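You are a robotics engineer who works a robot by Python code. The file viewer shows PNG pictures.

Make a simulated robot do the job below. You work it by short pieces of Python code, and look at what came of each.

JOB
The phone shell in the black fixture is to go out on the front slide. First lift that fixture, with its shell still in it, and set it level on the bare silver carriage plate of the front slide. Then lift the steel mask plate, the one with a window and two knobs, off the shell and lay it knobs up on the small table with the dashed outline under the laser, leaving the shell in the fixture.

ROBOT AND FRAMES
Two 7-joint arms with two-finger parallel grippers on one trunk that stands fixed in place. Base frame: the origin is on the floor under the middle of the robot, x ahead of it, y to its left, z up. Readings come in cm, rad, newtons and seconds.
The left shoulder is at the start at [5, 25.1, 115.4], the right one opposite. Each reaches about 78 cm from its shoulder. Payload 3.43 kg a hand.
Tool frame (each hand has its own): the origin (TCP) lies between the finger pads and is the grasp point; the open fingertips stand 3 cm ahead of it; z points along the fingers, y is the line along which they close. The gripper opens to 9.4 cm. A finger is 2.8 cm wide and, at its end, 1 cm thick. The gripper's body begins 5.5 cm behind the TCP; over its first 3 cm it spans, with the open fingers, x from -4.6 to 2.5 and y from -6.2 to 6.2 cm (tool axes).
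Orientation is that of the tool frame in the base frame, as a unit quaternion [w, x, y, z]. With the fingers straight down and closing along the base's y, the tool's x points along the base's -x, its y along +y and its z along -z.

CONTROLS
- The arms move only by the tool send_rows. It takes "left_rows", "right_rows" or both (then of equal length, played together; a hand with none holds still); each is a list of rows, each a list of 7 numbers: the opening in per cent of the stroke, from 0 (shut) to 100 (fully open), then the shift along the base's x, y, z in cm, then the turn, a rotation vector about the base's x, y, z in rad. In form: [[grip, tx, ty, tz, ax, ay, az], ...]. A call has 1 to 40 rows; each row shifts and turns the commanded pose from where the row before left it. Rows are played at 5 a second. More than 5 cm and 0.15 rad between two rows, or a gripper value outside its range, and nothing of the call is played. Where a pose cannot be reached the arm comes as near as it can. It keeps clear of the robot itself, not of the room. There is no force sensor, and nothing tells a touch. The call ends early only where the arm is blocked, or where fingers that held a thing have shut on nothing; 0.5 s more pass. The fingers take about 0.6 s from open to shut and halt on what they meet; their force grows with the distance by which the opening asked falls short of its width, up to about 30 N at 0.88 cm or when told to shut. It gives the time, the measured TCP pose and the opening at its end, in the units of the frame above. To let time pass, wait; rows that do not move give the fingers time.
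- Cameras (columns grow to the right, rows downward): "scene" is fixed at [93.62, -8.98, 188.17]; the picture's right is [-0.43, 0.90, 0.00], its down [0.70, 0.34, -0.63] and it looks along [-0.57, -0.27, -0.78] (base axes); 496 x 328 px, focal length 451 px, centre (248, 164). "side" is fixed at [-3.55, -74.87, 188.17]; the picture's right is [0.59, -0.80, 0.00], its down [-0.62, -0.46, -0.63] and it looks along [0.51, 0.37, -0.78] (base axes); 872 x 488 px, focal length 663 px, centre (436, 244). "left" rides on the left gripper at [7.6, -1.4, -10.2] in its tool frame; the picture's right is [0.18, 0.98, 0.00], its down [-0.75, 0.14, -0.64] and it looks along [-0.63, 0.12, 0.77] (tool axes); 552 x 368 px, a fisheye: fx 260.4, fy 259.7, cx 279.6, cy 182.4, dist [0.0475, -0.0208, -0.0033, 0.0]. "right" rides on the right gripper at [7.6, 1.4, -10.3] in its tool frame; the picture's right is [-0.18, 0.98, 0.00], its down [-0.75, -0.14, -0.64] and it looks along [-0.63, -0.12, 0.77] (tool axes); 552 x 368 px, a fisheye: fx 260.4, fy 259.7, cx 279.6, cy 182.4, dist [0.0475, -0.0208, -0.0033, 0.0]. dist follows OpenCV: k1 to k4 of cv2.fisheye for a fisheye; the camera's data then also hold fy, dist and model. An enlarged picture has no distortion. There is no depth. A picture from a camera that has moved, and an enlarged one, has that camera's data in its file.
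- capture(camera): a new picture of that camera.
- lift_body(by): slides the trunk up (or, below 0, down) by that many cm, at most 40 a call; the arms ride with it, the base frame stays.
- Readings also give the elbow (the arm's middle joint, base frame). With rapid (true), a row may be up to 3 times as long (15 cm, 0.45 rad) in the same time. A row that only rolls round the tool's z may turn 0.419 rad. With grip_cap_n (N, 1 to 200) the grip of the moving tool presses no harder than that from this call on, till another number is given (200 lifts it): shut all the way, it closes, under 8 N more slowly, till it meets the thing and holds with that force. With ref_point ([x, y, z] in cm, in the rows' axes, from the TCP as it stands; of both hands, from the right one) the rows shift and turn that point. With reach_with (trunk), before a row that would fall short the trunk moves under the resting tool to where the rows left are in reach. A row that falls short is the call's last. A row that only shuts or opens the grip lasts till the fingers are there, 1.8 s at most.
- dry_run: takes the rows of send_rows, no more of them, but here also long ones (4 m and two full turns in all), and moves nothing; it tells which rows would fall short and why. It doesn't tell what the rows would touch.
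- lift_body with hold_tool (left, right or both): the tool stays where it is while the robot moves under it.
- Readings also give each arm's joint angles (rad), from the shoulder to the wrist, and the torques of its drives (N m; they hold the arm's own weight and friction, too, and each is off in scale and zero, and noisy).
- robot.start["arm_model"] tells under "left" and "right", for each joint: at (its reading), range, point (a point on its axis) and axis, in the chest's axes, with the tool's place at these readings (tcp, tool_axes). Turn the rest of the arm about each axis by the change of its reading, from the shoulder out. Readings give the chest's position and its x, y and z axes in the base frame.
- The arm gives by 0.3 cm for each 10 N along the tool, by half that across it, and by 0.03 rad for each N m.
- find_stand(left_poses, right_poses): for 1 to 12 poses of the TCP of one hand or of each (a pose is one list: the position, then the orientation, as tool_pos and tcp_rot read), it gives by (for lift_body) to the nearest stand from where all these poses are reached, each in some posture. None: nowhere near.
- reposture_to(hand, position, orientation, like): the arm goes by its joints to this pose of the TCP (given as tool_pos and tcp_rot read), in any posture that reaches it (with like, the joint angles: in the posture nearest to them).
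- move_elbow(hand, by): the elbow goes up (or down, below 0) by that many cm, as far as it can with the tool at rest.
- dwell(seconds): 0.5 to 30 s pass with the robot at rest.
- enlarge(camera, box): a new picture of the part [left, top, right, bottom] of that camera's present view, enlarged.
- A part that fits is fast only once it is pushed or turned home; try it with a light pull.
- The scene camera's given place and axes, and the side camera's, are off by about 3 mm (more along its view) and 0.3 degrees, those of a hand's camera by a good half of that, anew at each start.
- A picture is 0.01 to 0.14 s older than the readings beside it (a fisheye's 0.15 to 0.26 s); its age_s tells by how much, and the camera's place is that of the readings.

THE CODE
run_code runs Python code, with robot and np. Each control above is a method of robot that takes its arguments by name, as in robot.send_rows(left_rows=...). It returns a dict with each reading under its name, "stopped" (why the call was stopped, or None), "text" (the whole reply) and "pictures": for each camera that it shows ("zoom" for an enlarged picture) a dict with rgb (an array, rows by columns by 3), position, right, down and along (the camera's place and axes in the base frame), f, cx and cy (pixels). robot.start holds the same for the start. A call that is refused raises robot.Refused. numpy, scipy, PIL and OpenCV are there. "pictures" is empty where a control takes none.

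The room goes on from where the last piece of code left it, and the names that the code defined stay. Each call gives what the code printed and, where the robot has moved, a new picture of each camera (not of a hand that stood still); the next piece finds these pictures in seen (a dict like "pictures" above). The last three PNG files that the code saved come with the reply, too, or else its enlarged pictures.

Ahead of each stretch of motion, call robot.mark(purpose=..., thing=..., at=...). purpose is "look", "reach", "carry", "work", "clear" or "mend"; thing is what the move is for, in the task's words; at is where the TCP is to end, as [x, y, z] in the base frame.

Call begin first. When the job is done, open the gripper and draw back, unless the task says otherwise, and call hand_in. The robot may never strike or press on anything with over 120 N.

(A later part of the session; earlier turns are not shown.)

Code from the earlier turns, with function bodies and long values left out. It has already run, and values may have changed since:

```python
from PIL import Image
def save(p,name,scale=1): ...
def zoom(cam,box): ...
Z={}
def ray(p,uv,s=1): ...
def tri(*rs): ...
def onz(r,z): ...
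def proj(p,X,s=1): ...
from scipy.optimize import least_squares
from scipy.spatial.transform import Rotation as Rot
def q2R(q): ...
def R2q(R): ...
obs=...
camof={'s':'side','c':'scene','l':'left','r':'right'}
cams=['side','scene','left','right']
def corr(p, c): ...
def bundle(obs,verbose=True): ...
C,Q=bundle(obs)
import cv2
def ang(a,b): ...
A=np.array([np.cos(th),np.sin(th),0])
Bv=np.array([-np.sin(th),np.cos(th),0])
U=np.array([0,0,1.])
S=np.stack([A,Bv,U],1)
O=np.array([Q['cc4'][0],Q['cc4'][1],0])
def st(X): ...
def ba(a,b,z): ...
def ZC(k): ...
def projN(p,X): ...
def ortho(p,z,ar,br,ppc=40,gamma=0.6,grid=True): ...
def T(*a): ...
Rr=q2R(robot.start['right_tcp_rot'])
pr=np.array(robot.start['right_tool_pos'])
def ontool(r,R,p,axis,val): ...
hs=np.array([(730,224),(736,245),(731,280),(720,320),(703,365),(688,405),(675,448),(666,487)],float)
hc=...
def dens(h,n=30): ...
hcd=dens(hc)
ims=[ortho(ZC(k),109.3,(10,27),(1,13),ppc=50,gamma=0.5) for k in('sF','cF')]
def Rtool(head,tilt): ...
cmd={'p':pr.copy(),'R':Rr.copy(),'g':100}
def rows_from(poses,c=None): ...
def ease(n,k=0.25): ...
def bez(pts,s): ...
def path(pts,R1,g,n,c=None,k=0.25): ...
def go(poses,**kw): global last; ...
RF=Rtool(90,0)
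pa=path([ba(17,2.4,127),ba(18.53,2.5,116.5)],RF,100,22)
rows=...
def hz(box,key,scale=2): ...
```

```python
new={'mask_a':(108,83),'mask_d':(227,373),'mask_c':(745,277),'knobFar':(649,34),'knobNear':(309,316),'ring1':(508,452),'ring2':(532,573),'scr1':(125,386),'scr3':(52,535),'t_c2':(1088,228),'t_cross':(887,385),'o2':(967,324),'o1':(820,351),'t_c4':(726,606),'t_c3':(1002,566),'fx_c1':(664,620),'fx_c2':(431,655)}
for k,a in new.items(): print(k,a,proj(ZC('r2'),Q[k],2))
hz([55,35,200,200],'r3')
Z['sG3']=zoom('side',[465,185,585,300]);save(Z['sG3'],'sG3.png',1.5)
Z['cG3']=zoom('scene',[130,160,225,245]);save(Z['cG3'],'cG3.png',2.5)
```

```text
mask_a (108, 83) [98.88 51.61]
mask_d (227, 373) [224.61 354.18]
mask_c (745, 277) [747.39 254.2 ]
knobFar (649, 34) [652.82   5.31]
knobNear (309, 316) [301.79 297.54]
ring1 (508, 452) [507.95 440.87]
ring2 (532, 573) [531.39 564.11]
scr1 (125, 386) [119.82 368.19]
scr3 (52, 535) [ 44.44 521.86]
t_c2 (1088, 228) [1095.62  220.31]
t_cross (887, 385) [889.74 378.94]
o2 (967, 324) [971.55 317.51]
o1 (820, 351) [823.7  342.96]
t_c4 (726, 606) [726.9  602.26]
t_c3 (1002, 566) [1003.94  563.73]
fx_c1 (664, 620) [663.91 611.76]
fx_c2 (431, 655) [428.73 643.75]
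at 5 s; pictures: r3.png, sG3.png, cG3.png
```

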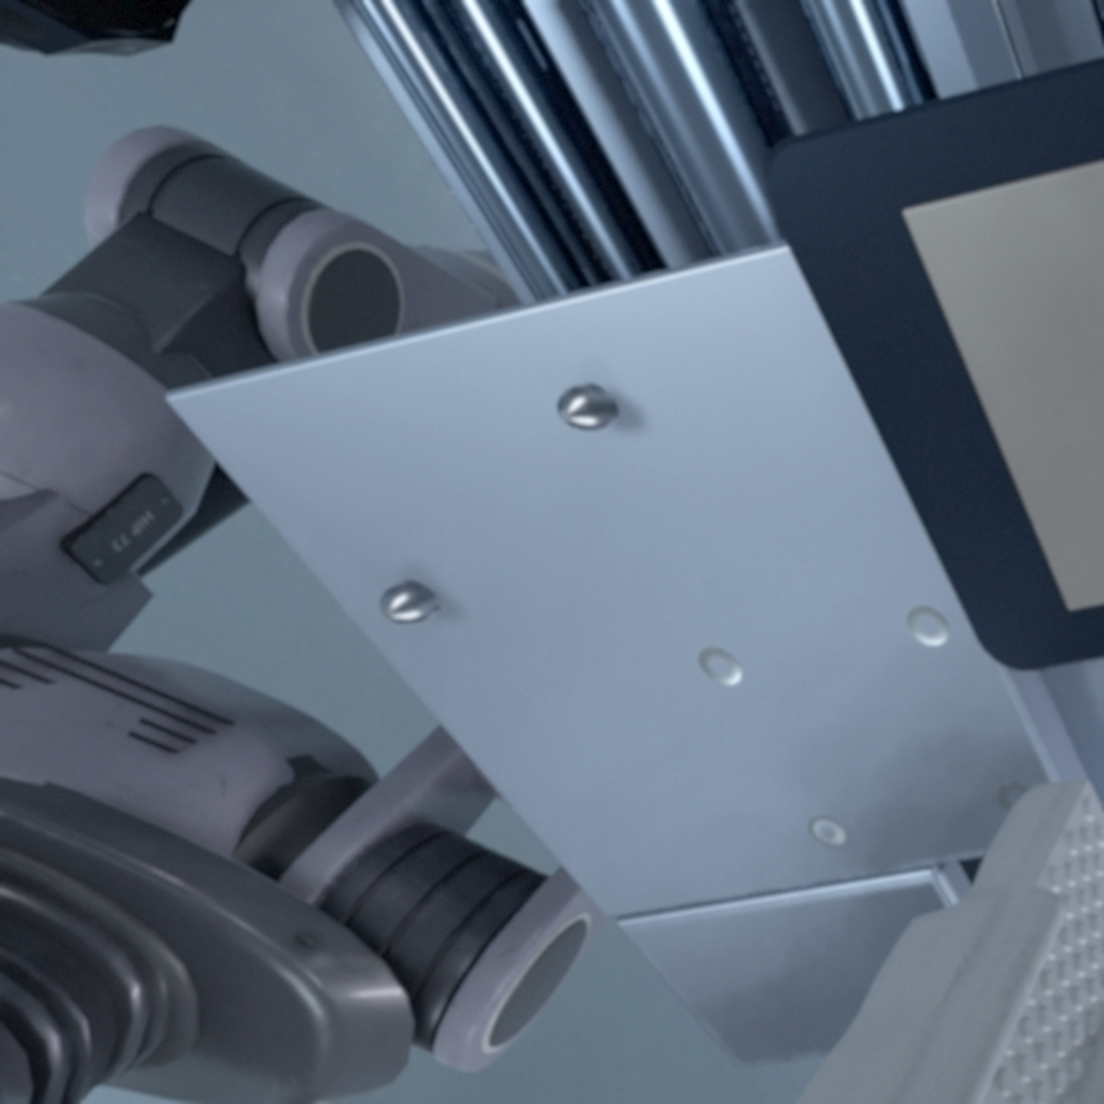

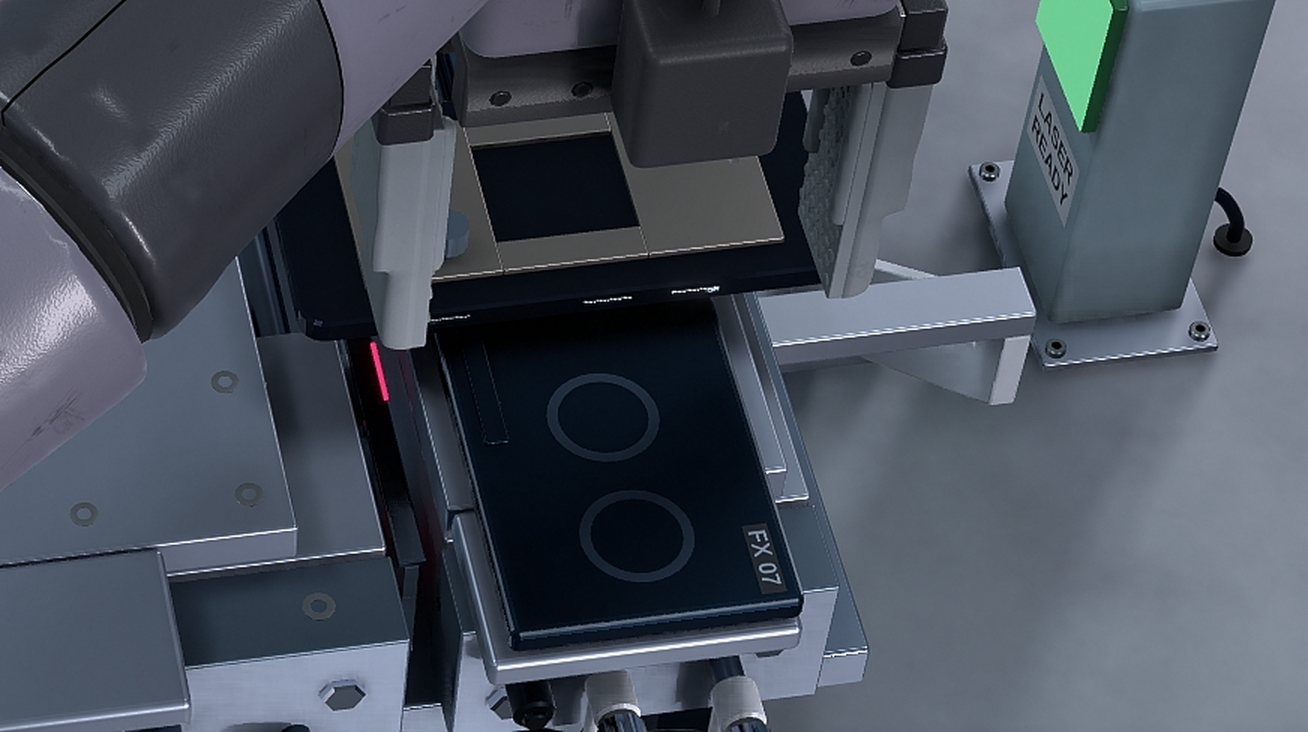

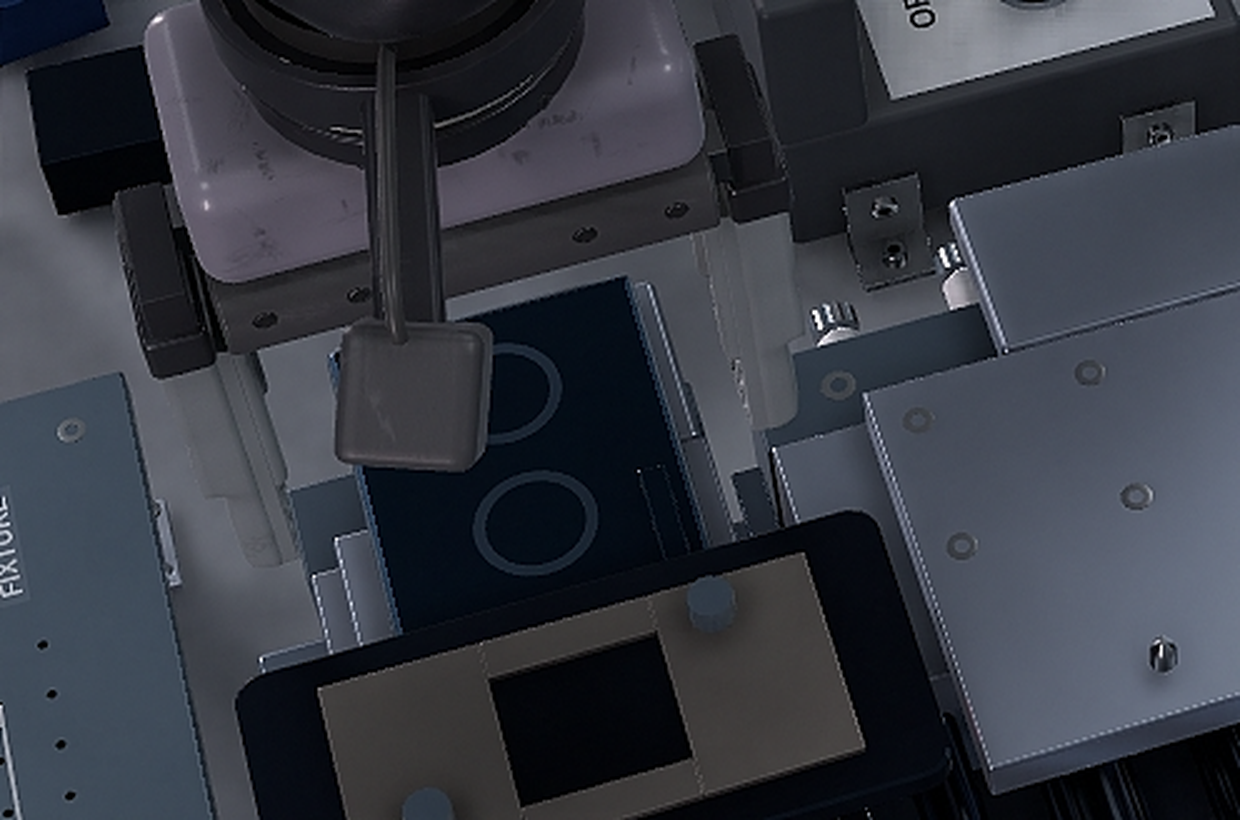

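```python
for k,a in new.items():
    if not k.startswith('fx'): obs.append((k,'r2',2,a))
for k,a in {'cc3':(166,396),'scr1':(928,626),'scr4':(720,666),'scr3':(827,830),'mask_a':(902,210),'mask_d':(1068,610),'pinA':(563,408),'pinB':(384,604)}.items(): obs.append((k,'r3',2,a))
poseS=(q2R(robot.start['right_tcp_rot']),np.array(robot.start['right_tool_pos']))
poseL=(q2R(robot.start['left_tcp_rot']),np.array(robot.start['left_tool_pos']))
pose1=(q2R(last['right_tcp_rot']),np.array(last['right_tool_pos']))
# (sx, yi, pose, pic, scale, uv)
gobs=[(1,i,pose1,'r2',2,uv) for i,uv in enumerate([(20,900),(205,879),(710,820),(940,793)])]
gobs+=[(1,i,pose1,'cG3',2.5,uv) for i,uv in enumerate([(676,210),(584,234),(358,295),(264,320)])]
gobs+=[(-1,i,pose1,'sG3',1.5,uv) for i,uv in [(0,(499,98)),(1,(582,90)),(3,(860,58))]]
gobs+=[(-1,i,poseS,'cG',2.5,uv) for i,uv in [(0,(399,357)),(2,(636,429)),(3,(708,451))]]
gobs+=[(1,i,poseL,'sG2',1.5,uv) for i,uv in [(3,(513,311)),(2,(552,333)),(1,(654,392)),(0,(696,416))]]
def bundle2(obs,gobs):
    names=sorted({o[0] for o in obs})
    x0=np.concatenate([np.zeros(24)]+[Q[n] for n in names]+[[2.3,2,3.6,-6]])
    def res(x):
        r=[]
        C={c:x[6*i:6*i+6] for i,c in enumerate(cams)}
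        pc={k:corr(Z[k],C[camof[k[0]]]) for k in {o[1] for o in obs}|{o[3] for o in gobs}}
        for n,k,s,uv in obs:
            i=24+3*names.index(n)
            r+=list((proj(pc[k],x[i:i+3],s)-np.array(uv))/2.0)
        gx,g1,g2,gz=x[-4:]
        for sx,i,(R,p),k,s,uv in gobs:
            r+=list((proj(pc[k],p+R@np.array([sx*gx,[-g2,-g1,g1,g2][i],gz]),s)-np.array(uv))/4.0)
        for c in cams:
            m=1 if c in('side','scene') else 0.55
            r+=list(C[c][:3]/(0.3*m))+list(C[c][3:]/(np.radians(0.25)*m))
        return np.array(r)
    s=least_squares(res,x0,loss='soft_l1')
    C={c:s.x[6*i:6*i+6] for i,c in enumerate(cams)}
    Qn={n:s.x[24+3*i:27+3*i] for i,n in enumerate(names)}
    r=res(s.x)
    for c in cams: print(c,C[c][:3],np.degrees(C[c][3:]))
    print([(o[0],o[1],(2*r[2*i:2*i+2]).round(1)) for i,o in enumerate(obs) if np.hypot(*r[2*i:2*i+2])>1.5])
    print(s.x[-4:],[(o[3],(4*r[2*(i+len(obs)):2*(i+len(obs))+2]).round(1)) for i,o in enumerate(gobs)])
    return C,Qn
C,Q=bundle2(obs,gobs)
for n in Q: print(n,st(Q[n]))
for k,s,uv,y in [('r2',2,(243,499),-4.7),('r2',2,(290,610),-4.7),('r2',2,(756,404),4.7),('r2',2,(754,538),4.7),('sG3',1.5,(826,297),4.7),('sG3',1.5,(425,346),-4.7),('cG3',2.5,(296,561),4.7)]: print(k,ontool(ray(ZC(k),uv,s),*pose1,1,y))
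```

```text
side [ 0.3   0.1  -0.05] [0.08 0.34 0.06]
scene [ 0.1  -0.45 -0.08] [-0.    0.35  0.37]
left [ 0.05 -0.16  0.1 ] [0.04 0.02 0.04]
right [ 0.26  0.07 -0.19] [ 0.02 -0.09  0.16]
[('pinA', 'cC', array([-0.2,  4.6])), ('pinB', 'cC', array([-0. ,  6.5])), ('t_c3', 'l0', array([0.7, 3.1])), ('o3', 'l0', array([-0.5,  3.7]))]
[ 2.44  2.17  3.94 -6.38] [('r2', array([ 0.3, -0.1])), ('r2', array([ 0.2, -0.3])), ('r2', array([0.5, 0.6])), ('r2', array([0.9, 1.2])), ('cG3', array([0.3, 1.8])), ('cG3', array([1.4, 2.1])), ('cG3', array([1. , 1.8])), ('cG3', array([1.2, 1.9])), ('sG3', array([ 1.5, -0.7])), ('sG3', array([-0.1, -1.9])), ('sG3', array([ 0.4, -1.6])), ('cG', array([-1.7,  0.7])), ('cG', array([-0.9, -0.2])), ('cG', array([-2.3, -1. ])), ('sG2', array([ 0.2, -1.1])), ('sG2', array([1.6, 0.2])), ('sG2', array([ 1.4, -0.1])), ('sG2', array([2. , 0.5]))]
camring [ 24.3    9.77 109.45]
cc1 [ 10.68  -0.13 107.17]
cc2 [ 10.72   9.97 107.14]
cc3 [ -0.03   9.93 107.19]
cc4 [ -0.02  -0.14 107.11]
ce1 [  7.35  -4.74 107.16]
ce2 [  0.02  -4.74 107.08]
ce3 [  7.38  -0.28 107.13]
fx_c1 [ 21.86  -4.44 107.99]
fx_c2 [ 15.06  -4.48 107.91]
knobFar [ 22.06   9.09 110.4 ]
knobNear [ 15.49   6.04 110.38]
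mask_a [ 13.25  10.04 109.56]
mask_b [ 23.67  10.08 109.51]
mask_c [ 23.7    5.04 109.56]
mask_d [ 13.25   5.04 109.57]
o1 [33.27 -7.29 84.68]
o2 [40.4  -7.28 84.74]
o3 [ 40.41 -22.01  84.68]
o4 [ 33.29 -21.99  84.65]
pinA [  6.45   8.71 108.01]
pinB [  1.45   6.63 107.97]
ring1 [ 18.48   1.42 108.  ]
ring2 [ 18.47  -2.17 108.03]
scr1 [  9.75   4.48 107.25]
scr2 [  9.76   0.98 107.24]
scr3 [  5.75   0.98 107.25]
scr4 [  5.75   4.47 107.25]
t_c1 [28.35 -3.63 84.62]
t_c2 [45.26 -3.74 84.62]
t_c3 [ 45.27 -23.26  84.65]
t_c4 [ 28.39 -23.27  84.63]
t_cross [36.82 -9.82 84.69]
tp1 [ 40.71 -17.31  85.28]
tp2 [ 40.69 -20.63  85.27]
tp3 [ 36.83 -22.28  85.25]
r2 [ 1.41 -4.7   2.8 ]
r2 [-1.15 -4.7   2.65]
r2 [1.56 4.7  2.67]
r2 [-1.18  4.7   2.68]
sG3 [-1.52  4.7   2.89]
sG3 [-1.07 -4.7   3.51]
cG3 [ 3.62  4.7  -0.23]
at 5 s; pictures: none, as the robot has not moved
```

```python
Z['cP']=zoom('scene',[222,200,277,240])
def tile(k,z,ar,br,ppc): return ortho(ZC(k),z,ar,br,ppc=ppc,gamma=0.8)
t=[tile(k,107.2,(-1,8),(5.5,10.5),80) for k in('sC','cP','l1','r3')]
Image.fromarray(np.vstack([np.hstack(t[:2]),np.hstack(t[2:])])).save('o1.png')
t=[ortho(ZC(k),107.2,(13,24),(-6,3),ppc=65,gamma=0.6) for k in('sF','cF','l1','r2')]
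Image.fromarray(np.vstack([np.hstack(t[:2]),np.hstack(t[2:])])).save('o2.png')
```

```text
at 5 s; pictures: o1.png, o2.png
```

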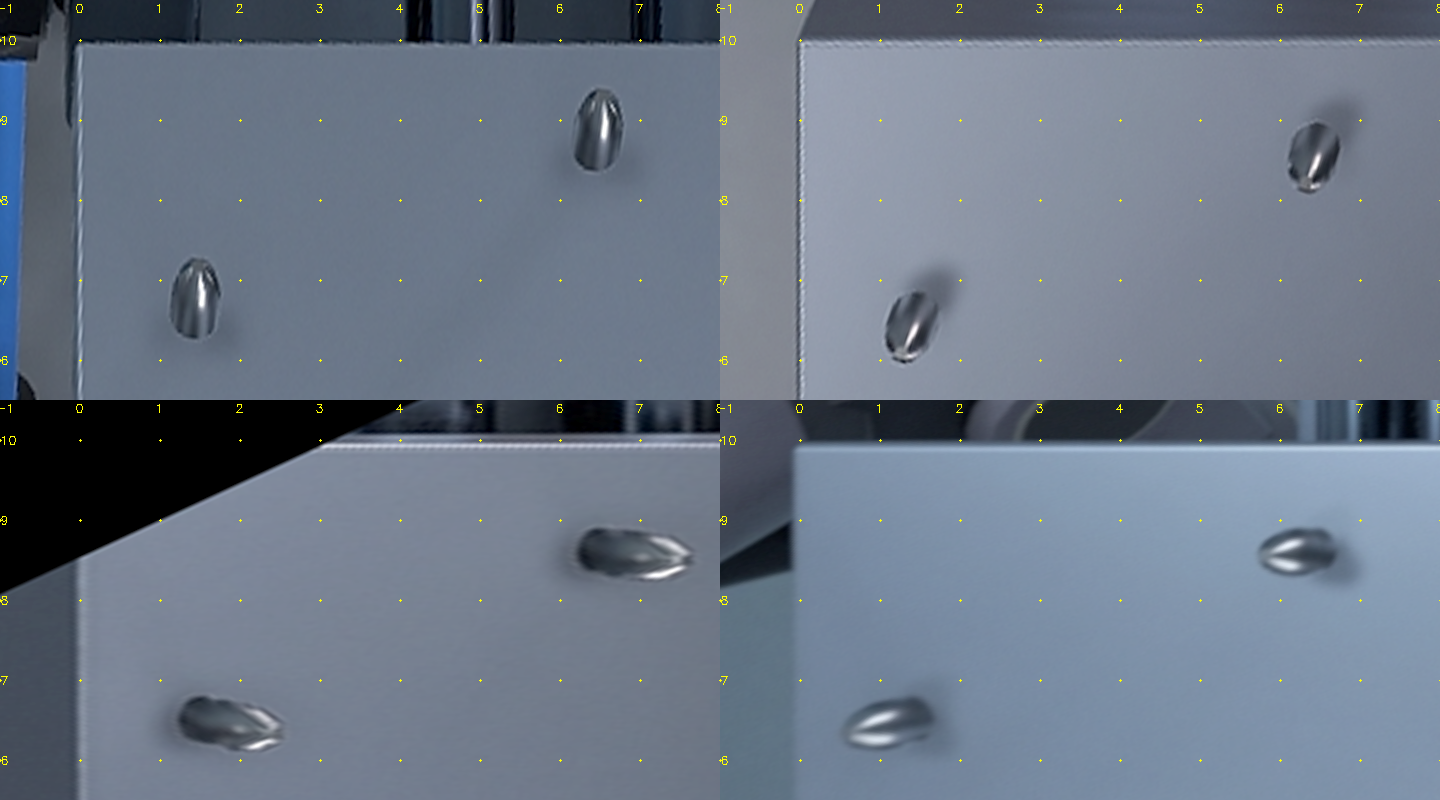

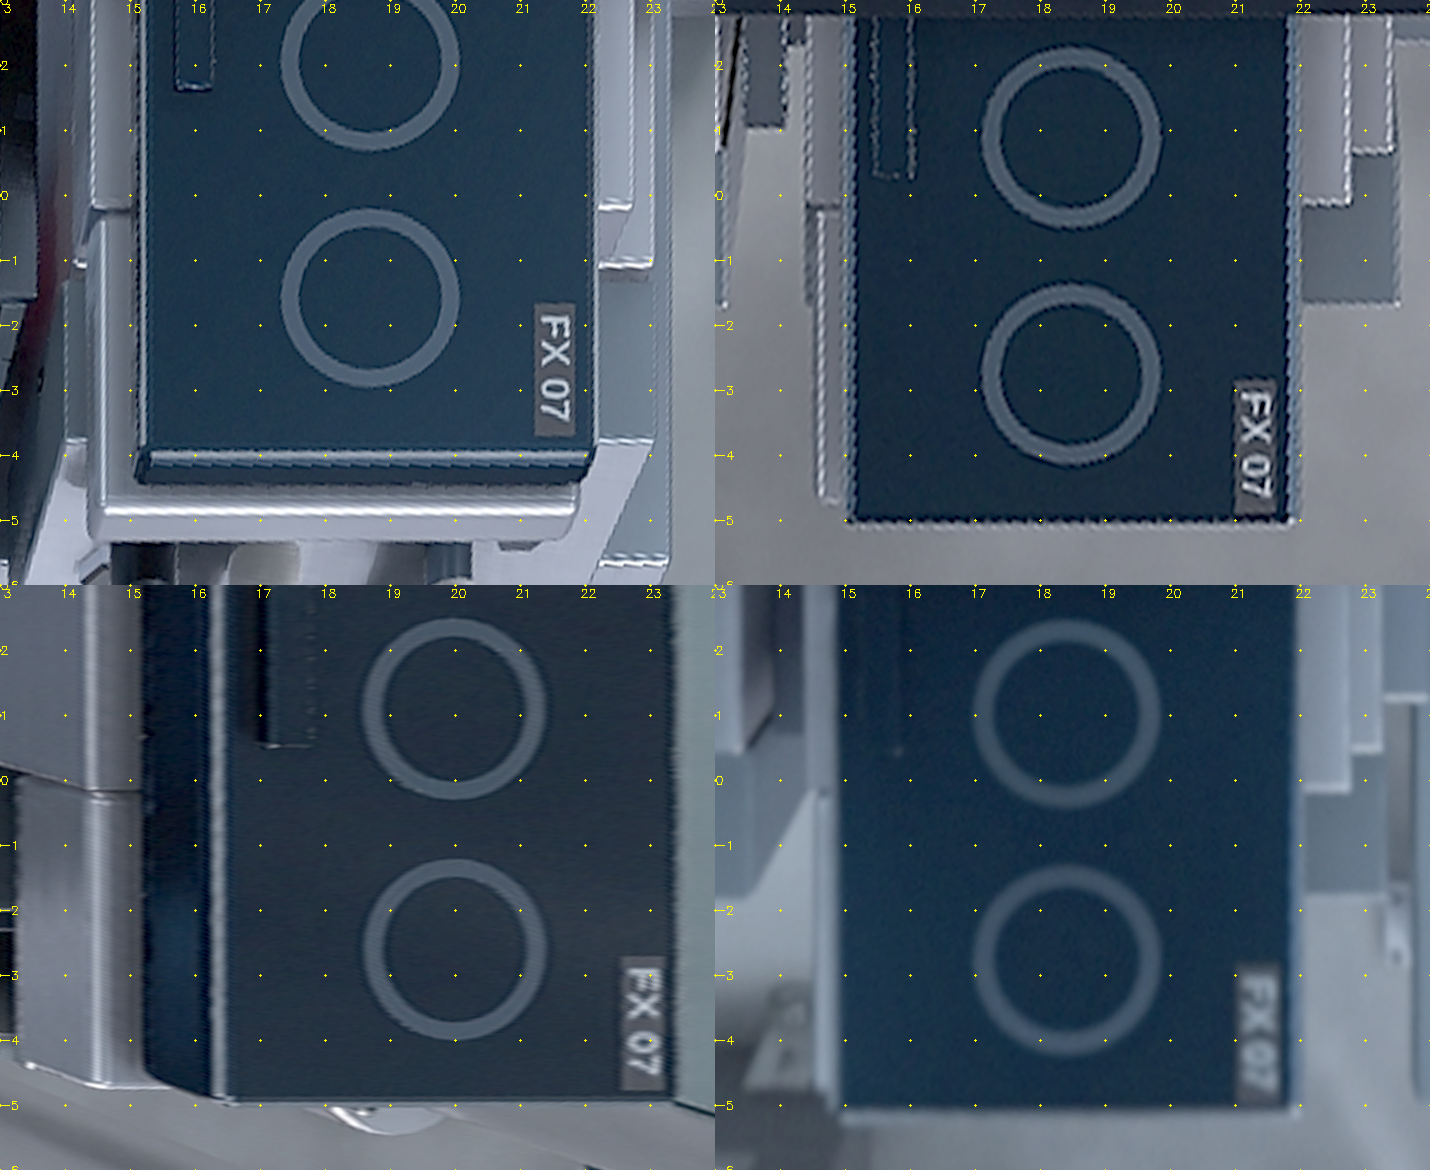

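```python
robot.mark(purpose='reach',thing='black fixture',at=list(map(float,ba(18.47,2.38,110.47))))
r=go(path([ba(18.47,2.38,110.47)],RF,100,7,k=0.4))
hz([140,40,440,240],'r4')
Z['sG4']=zoom('side',[465,205,575,300]);save(Z['sG4'],'sG4.png',1.5)
Z['l4']=zoom('left',[0,125,70,205]);Z['l4']['B']=q2R(last['left_tcp_rot']);save(Z['l4'],'l4.png',2)
```

```text
time_s: 6.6
left_tool_pos: [34.2, -0.81, 126.17]
left_tcp_rot: [0.0, -0.001, 1.0, 0.0]
left_width: 9.4
left_joint angles: [2.206, 0.065, -1.342, 1.3, 2.155, -1.95, 1.428]
left_joint torques: [8.95, 2.41, 5.29, -3.19, -0.07, 0.13, -0.06]
left_elbow: [28.62, 25.06, 133.22]
right_tool_pos: [55.12, -46.2, 110.37]
right_tcp_rot: [-0.001, 0.925, 0.38, -0.002]
right_width: 9.41
right_joint angles: [-1.094, 2.445, 1.0, 0.721, -1.148, 1.684, -0.836]
right_joint torques: [13.44, 2.73, 3.9, -2.16, 0.03, -0.05, 0.0]
right_elbow: [26.91, -43.0, 125.1]
right joints allow a turn about the tool's z of: [3.84, -2.094]
trunk travel left (down, up): [-36.9, 6.3]
chest position: [0.02, -0.0, 115.34]
chest axes: [[1.0, 0.0, 0.0], [0.0, 1.0, 0.0001], [0.0, -0.0001, 1.0]]
station [ 18.37   2.37 110.37] cmd [ 18.47   2.38 110.47] rot err deg [-0.17  0.19 -0.23]
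at 7 s; pictures: scene, right, side, r4.png, sG4.png, l4.png
```

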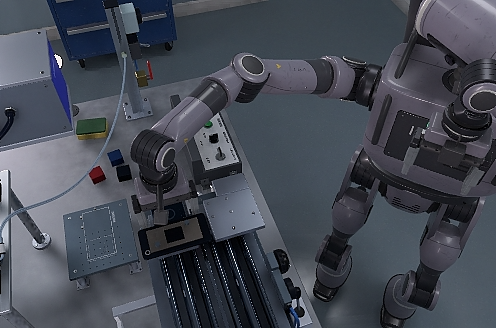

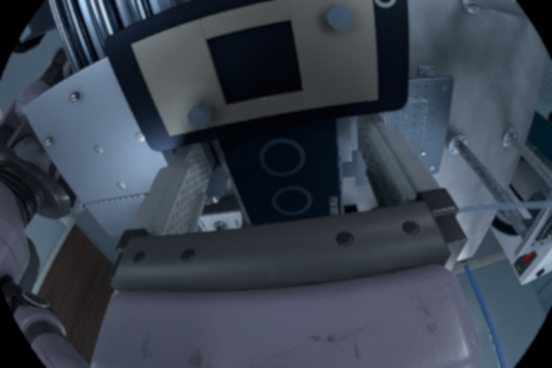

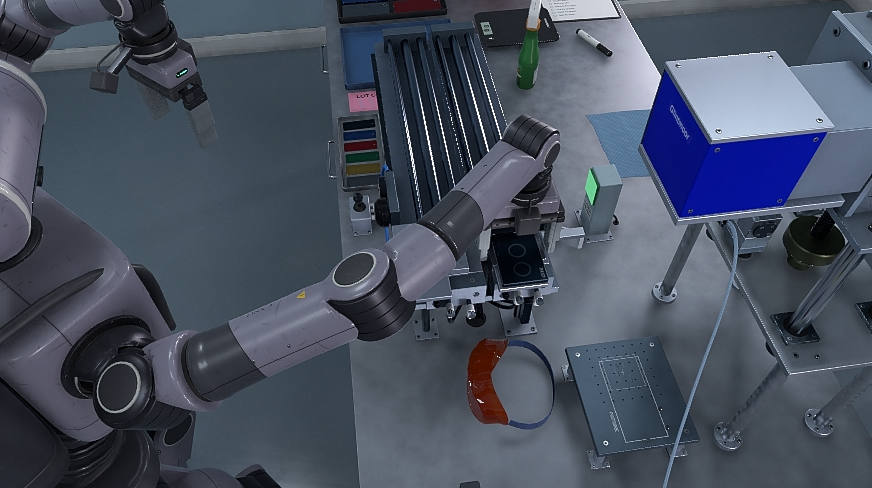

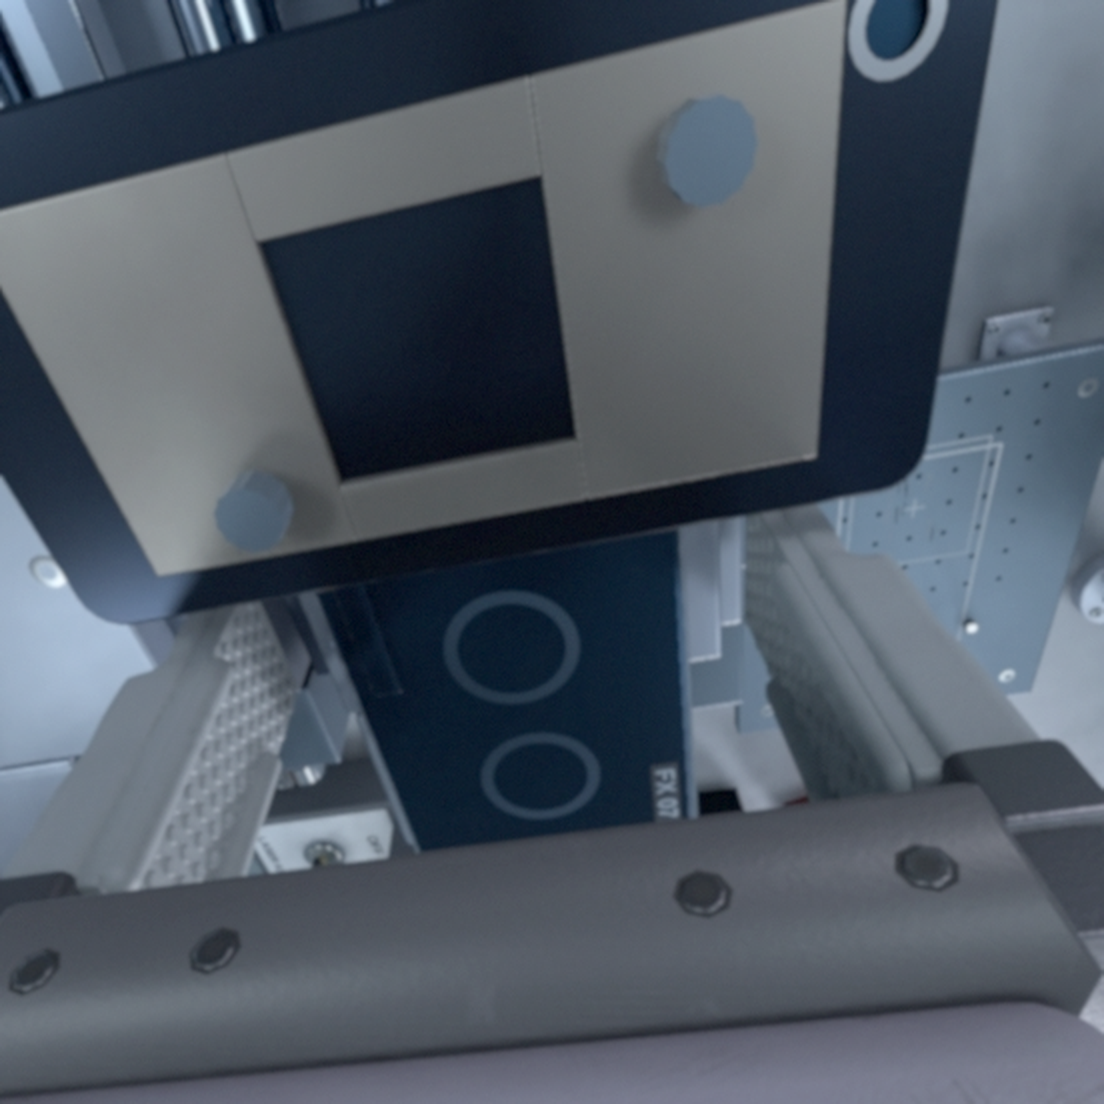

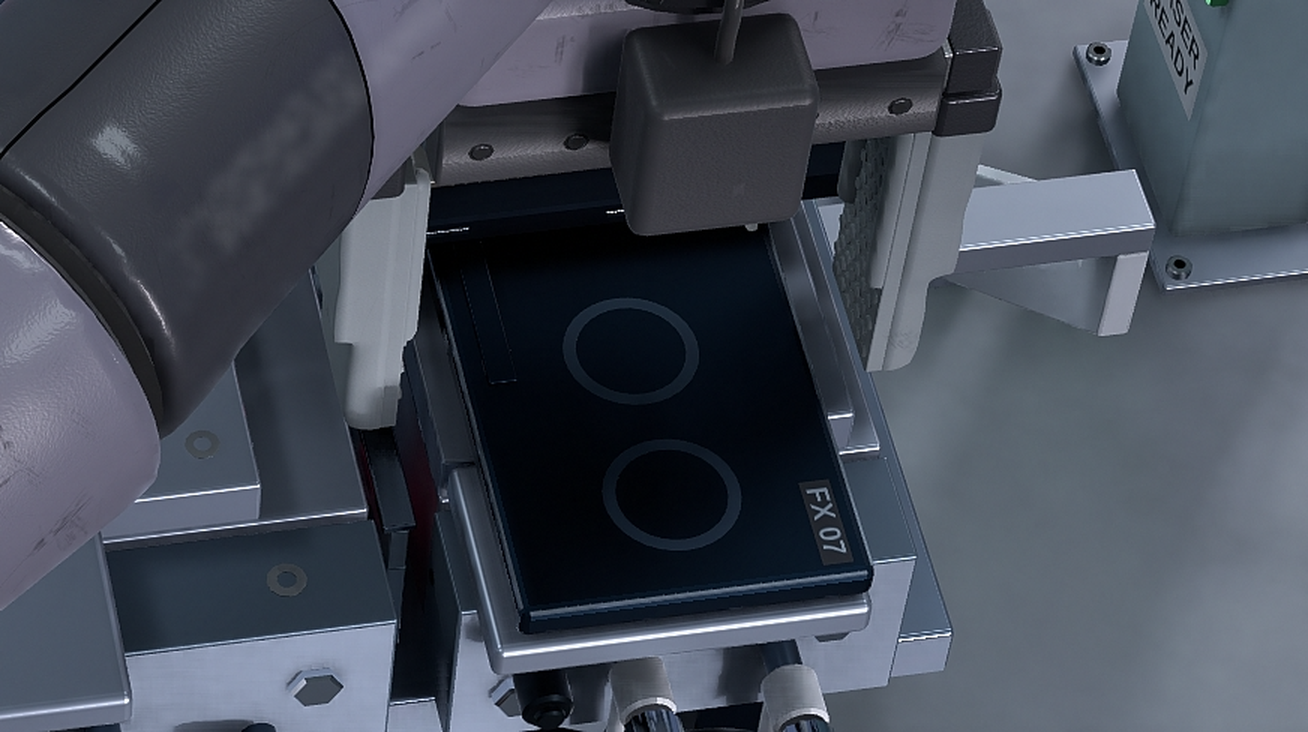

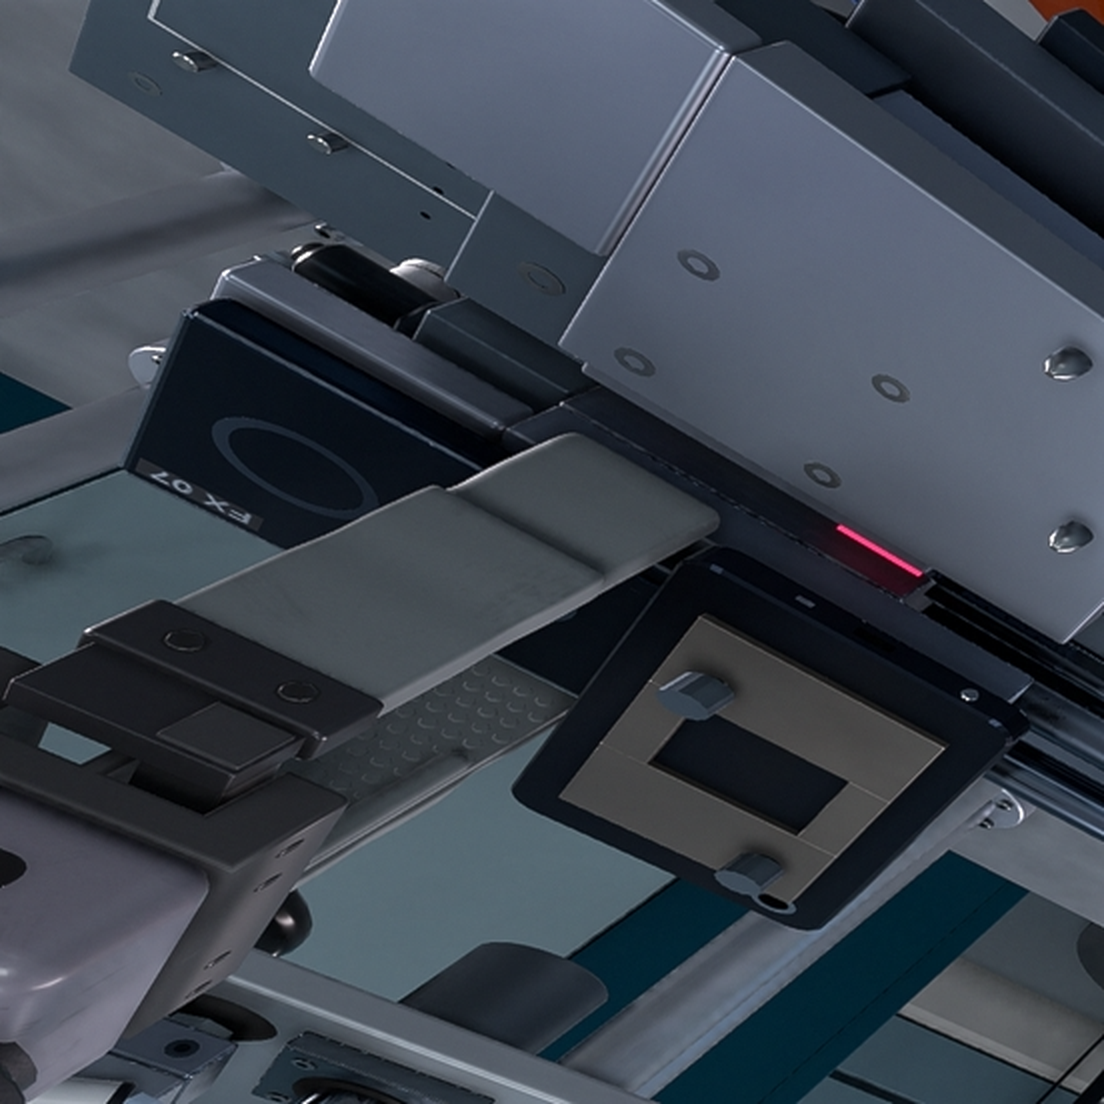

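```python
pose2=(q2R(last['right_tcp_rot']),np.array(last['right_tool_pos']))
def onst(r,axis,val): return ontool(r,S,O,axis,val)
for uv in [(590,438),(640,466),(705,502)]: print('tip edge',onst(ray(ZC('l4'),uv,2),0,18.37-5.55))
for uv in [(868,371)]: print('tip far',onst(ray(ZC('sG4'),uv,1.5),1,2.37-1.35))
for uv in [(392,427)]: print('tip near',onst(ray(ZC('sG4'),uv,1.5),1,2.37-1.35))
for k,a in {'mask_d':(159,574),'mask_c':(817,458),'knobFar':(710,150),'knobNear':(252,516),'ring1':(512,646),'ring2':(540,775),'scr1':(48,571),'t_cross':(913,508)}.items(): print(k,a,proj(ZC('r4'),Q[k],2))
```

```text
tip edge [ 12.82   1.12 107.39]
tip edge [ 12.82   2.02 107.38]
tip edge [ 12.82   3.23 107.35]
tip far [ 23.37   1.02 106.94]
tip near [ 13.61   1.02 106.98]
mask_d (159, 574) [163.93 575.35]
mask_c (817, 458) [823.17 456.26]
knobFar (710, 150) [718.02 150.32]
knobNear (252, 516) [256.28 517.04]
ring1 (512, 646) [516.54 650.13]
ring2 (540, 775) [544.39 777.72]
scr1 (48, 571) [ 52.83 571.35]
t_cross (913, 508) [916.79 507.56]
at 7 s; pictures: none, as the robot has not moved
```

```python
G=lambda sx,i:np.array([sx*2.44,[-3.94,-2.17,2.17,3.94][i],-6.38])
for i,uv in [(0,(481,151)),(1,(576,142)),(3,(900,106))]: print(uv,proj(ZC('sG4'),pose2[1]+pose2[0]@G(-1,i),1.5))
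for k,uv in [('ring1',(631,351)),('ring2',(672,494)),('scr2',(202,444))]: print(uv,proj(ZC('sG4'),Q[k],1.5))
def overlay(k,pose,s,w=9.4,crop=None):
    im=np.array(Image.fromarray(Z[k]['rgb']).resize((int(Z[k]['rgb'].shape[1]*s),int(Z[k]['rgb'].shape[0]*s)),Image.LANCZOS))
    im=(255*(im/255.)**0.7).astype('uint8')
    for sy in(-1,1):
        c=[np.array([x,sy*y,3.0]) for x,y in[(-1.4,w/2),(1.4,w/2),(1.4,w/2+1),(-1.4,w/2+1)]]
        for i in range(4):
            for a,b in[(c[i],c[(i+1)%4]),(c[i],c[i]-[0,0,2])]:
                p1,p2=[tuple(int(round(v)) for v in proj(ZC(k),pose[1]+pose[0]@t,s)) for t in(a,b)]
                cv2.line(im,p1,p2,(255,255,0),1)
    Image.fromarray(im).save(k+'o.png')
overlay('sG4',pose2,1.5);overlay('sG3',pose1,1.5);overlay('l4',pose2,2)
```

```text
(481, 151) [476.53 143.56]
(576, 142) [571.04 133.16]
(900, 106) [894.9   97.55]
(631, 351) [630.74 351.36]
(672, 494) [671.33 493.85]
(202, 444) [202.65 443.82]
at 7 s; pictures: sG4o.png, sG3o.png, l4o.png
```

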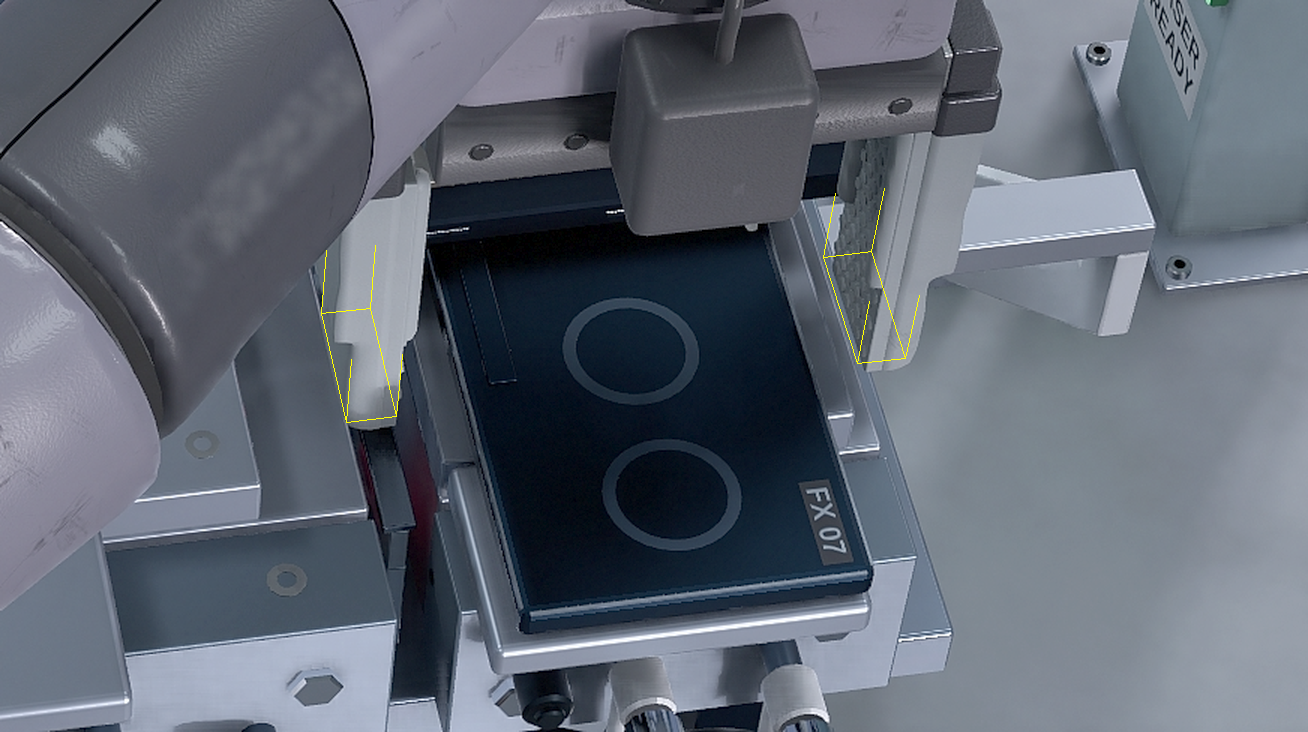

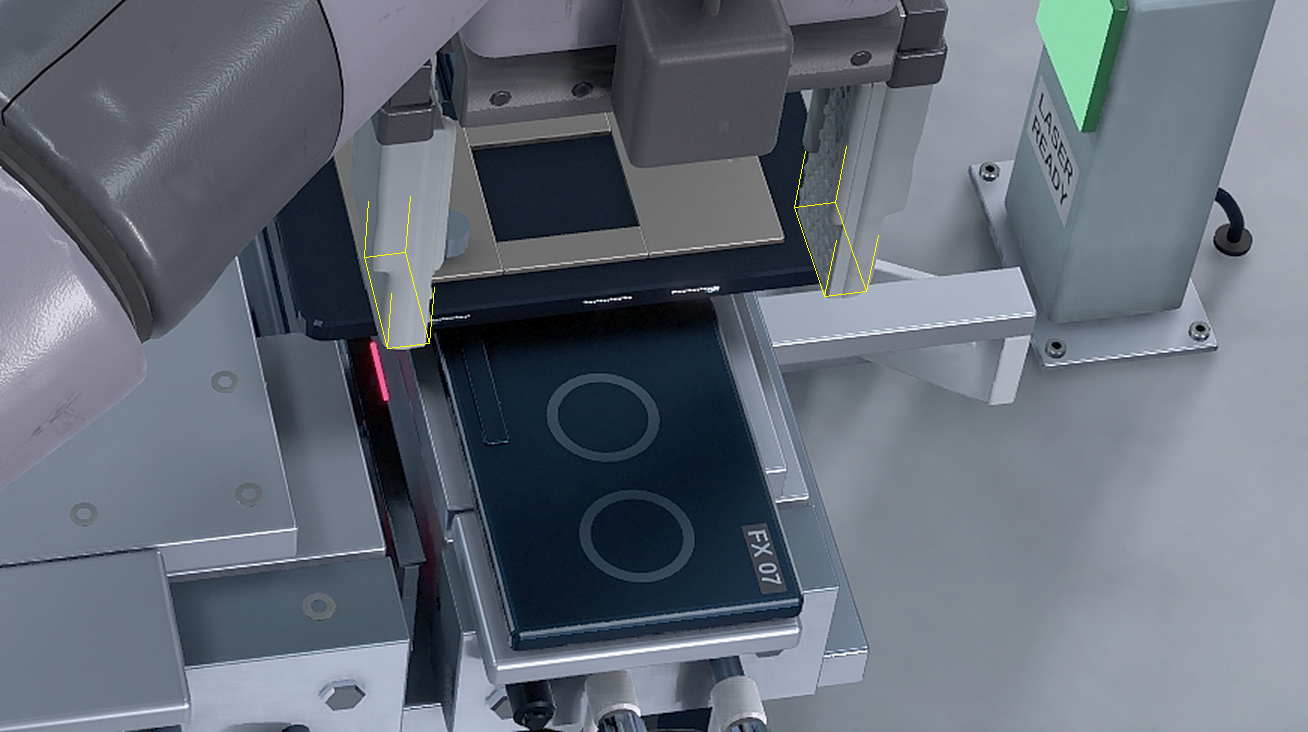

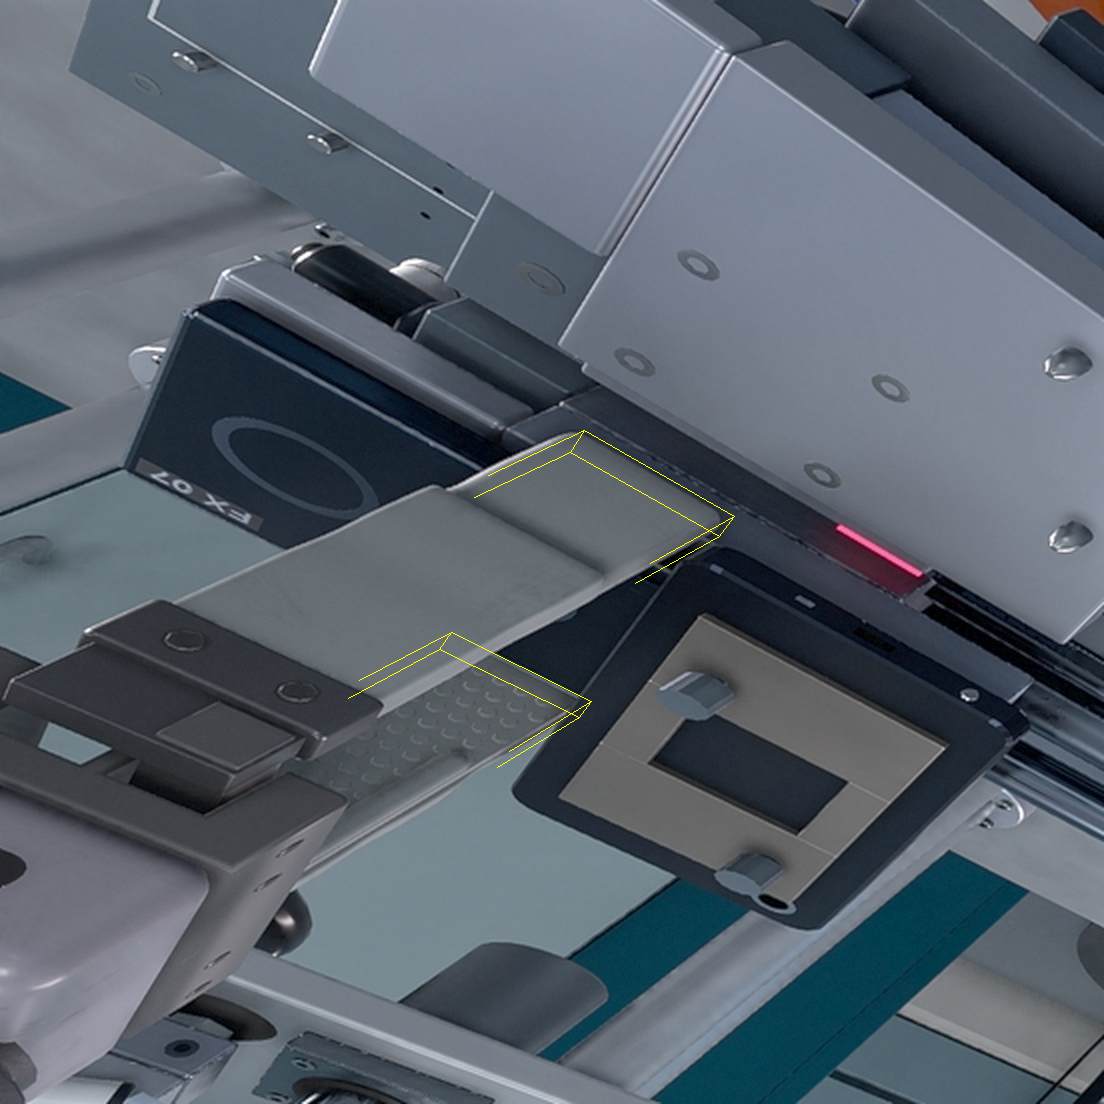

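```python
robot.mark(purpose='reach',thing='black fixture',at=list(map(float,cmd['p'])))
r=go([(cmd['p'],RF,0)])
def lz(box,key,scale=2):
    z=zoom('left',box);z['B']=q2R(last['left_tcp_rot']);Z[key]=z;save({'rgb':(255*(z['rgb']/255.)**0.75).astype('uint8')},key+'.png',scale)
def fz(cam,box,key,scale):
    Z[key]=zoom(cam,box);save({'rgb':(255*(Z[key]['rgb']/255.)**0.75).astype('uint8')},key+'.png',scale)
hz([140,40,440,240],'r5');fz('side',[465,205,575,300],'s5',1.5);lz([0,125,70,205],'l5')
```

```text
time_s: 7.7
left_tool_pos: [34.21, -0.82, 126.1]
left_tcp_rot: [0.0, -0.001, 1.0, 0.0]
left_width: 9.4
left_joint angles: [2.206, 0.065, -1.342, 1.3, 2.155, -1.95, 1.428]
left_joint torques: [8.77, 2.4, 5.53, -3.47, -0.07, 0.13, -0.09]
left_elbow: [28.62, 25.06, 133.22]
right_tool_pos: [55.1, -46.21, 110.33]
right_tcp_rot: [0.001, 0.925, 0.381, 0.003]
right_width: 8.38
right_joint angles: [-1.089, 2.438, 1.0, 0.735, -1.152, 1.676, -0.831]
right_joint torques: [13.82, 2.49, 3.95, -1.74, 0.16, 0.78, -0.01]
right_elbow: [26.8, -43.12, 125.35]
right joints allow a turn about the tool's z of: [3.84, -2.094]
trunk travel left (down, up): [-36.9, 6.3]
chest position: [0.09, -0.05, 115.38]
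chest axes: [[1.0, 0.0, -0.0006], [0.0, 1.0, 0.0003], [0.0006, -0.0003, 1.0]]
station [ 18.37   2.35 110.33] cmd [ 18.47   2.38 110.47] rot err deg [ 0.27 -0.24 -0.13]
at 8 s; pictures: scene, right, side, r5.png, s5.png, l5.png
```

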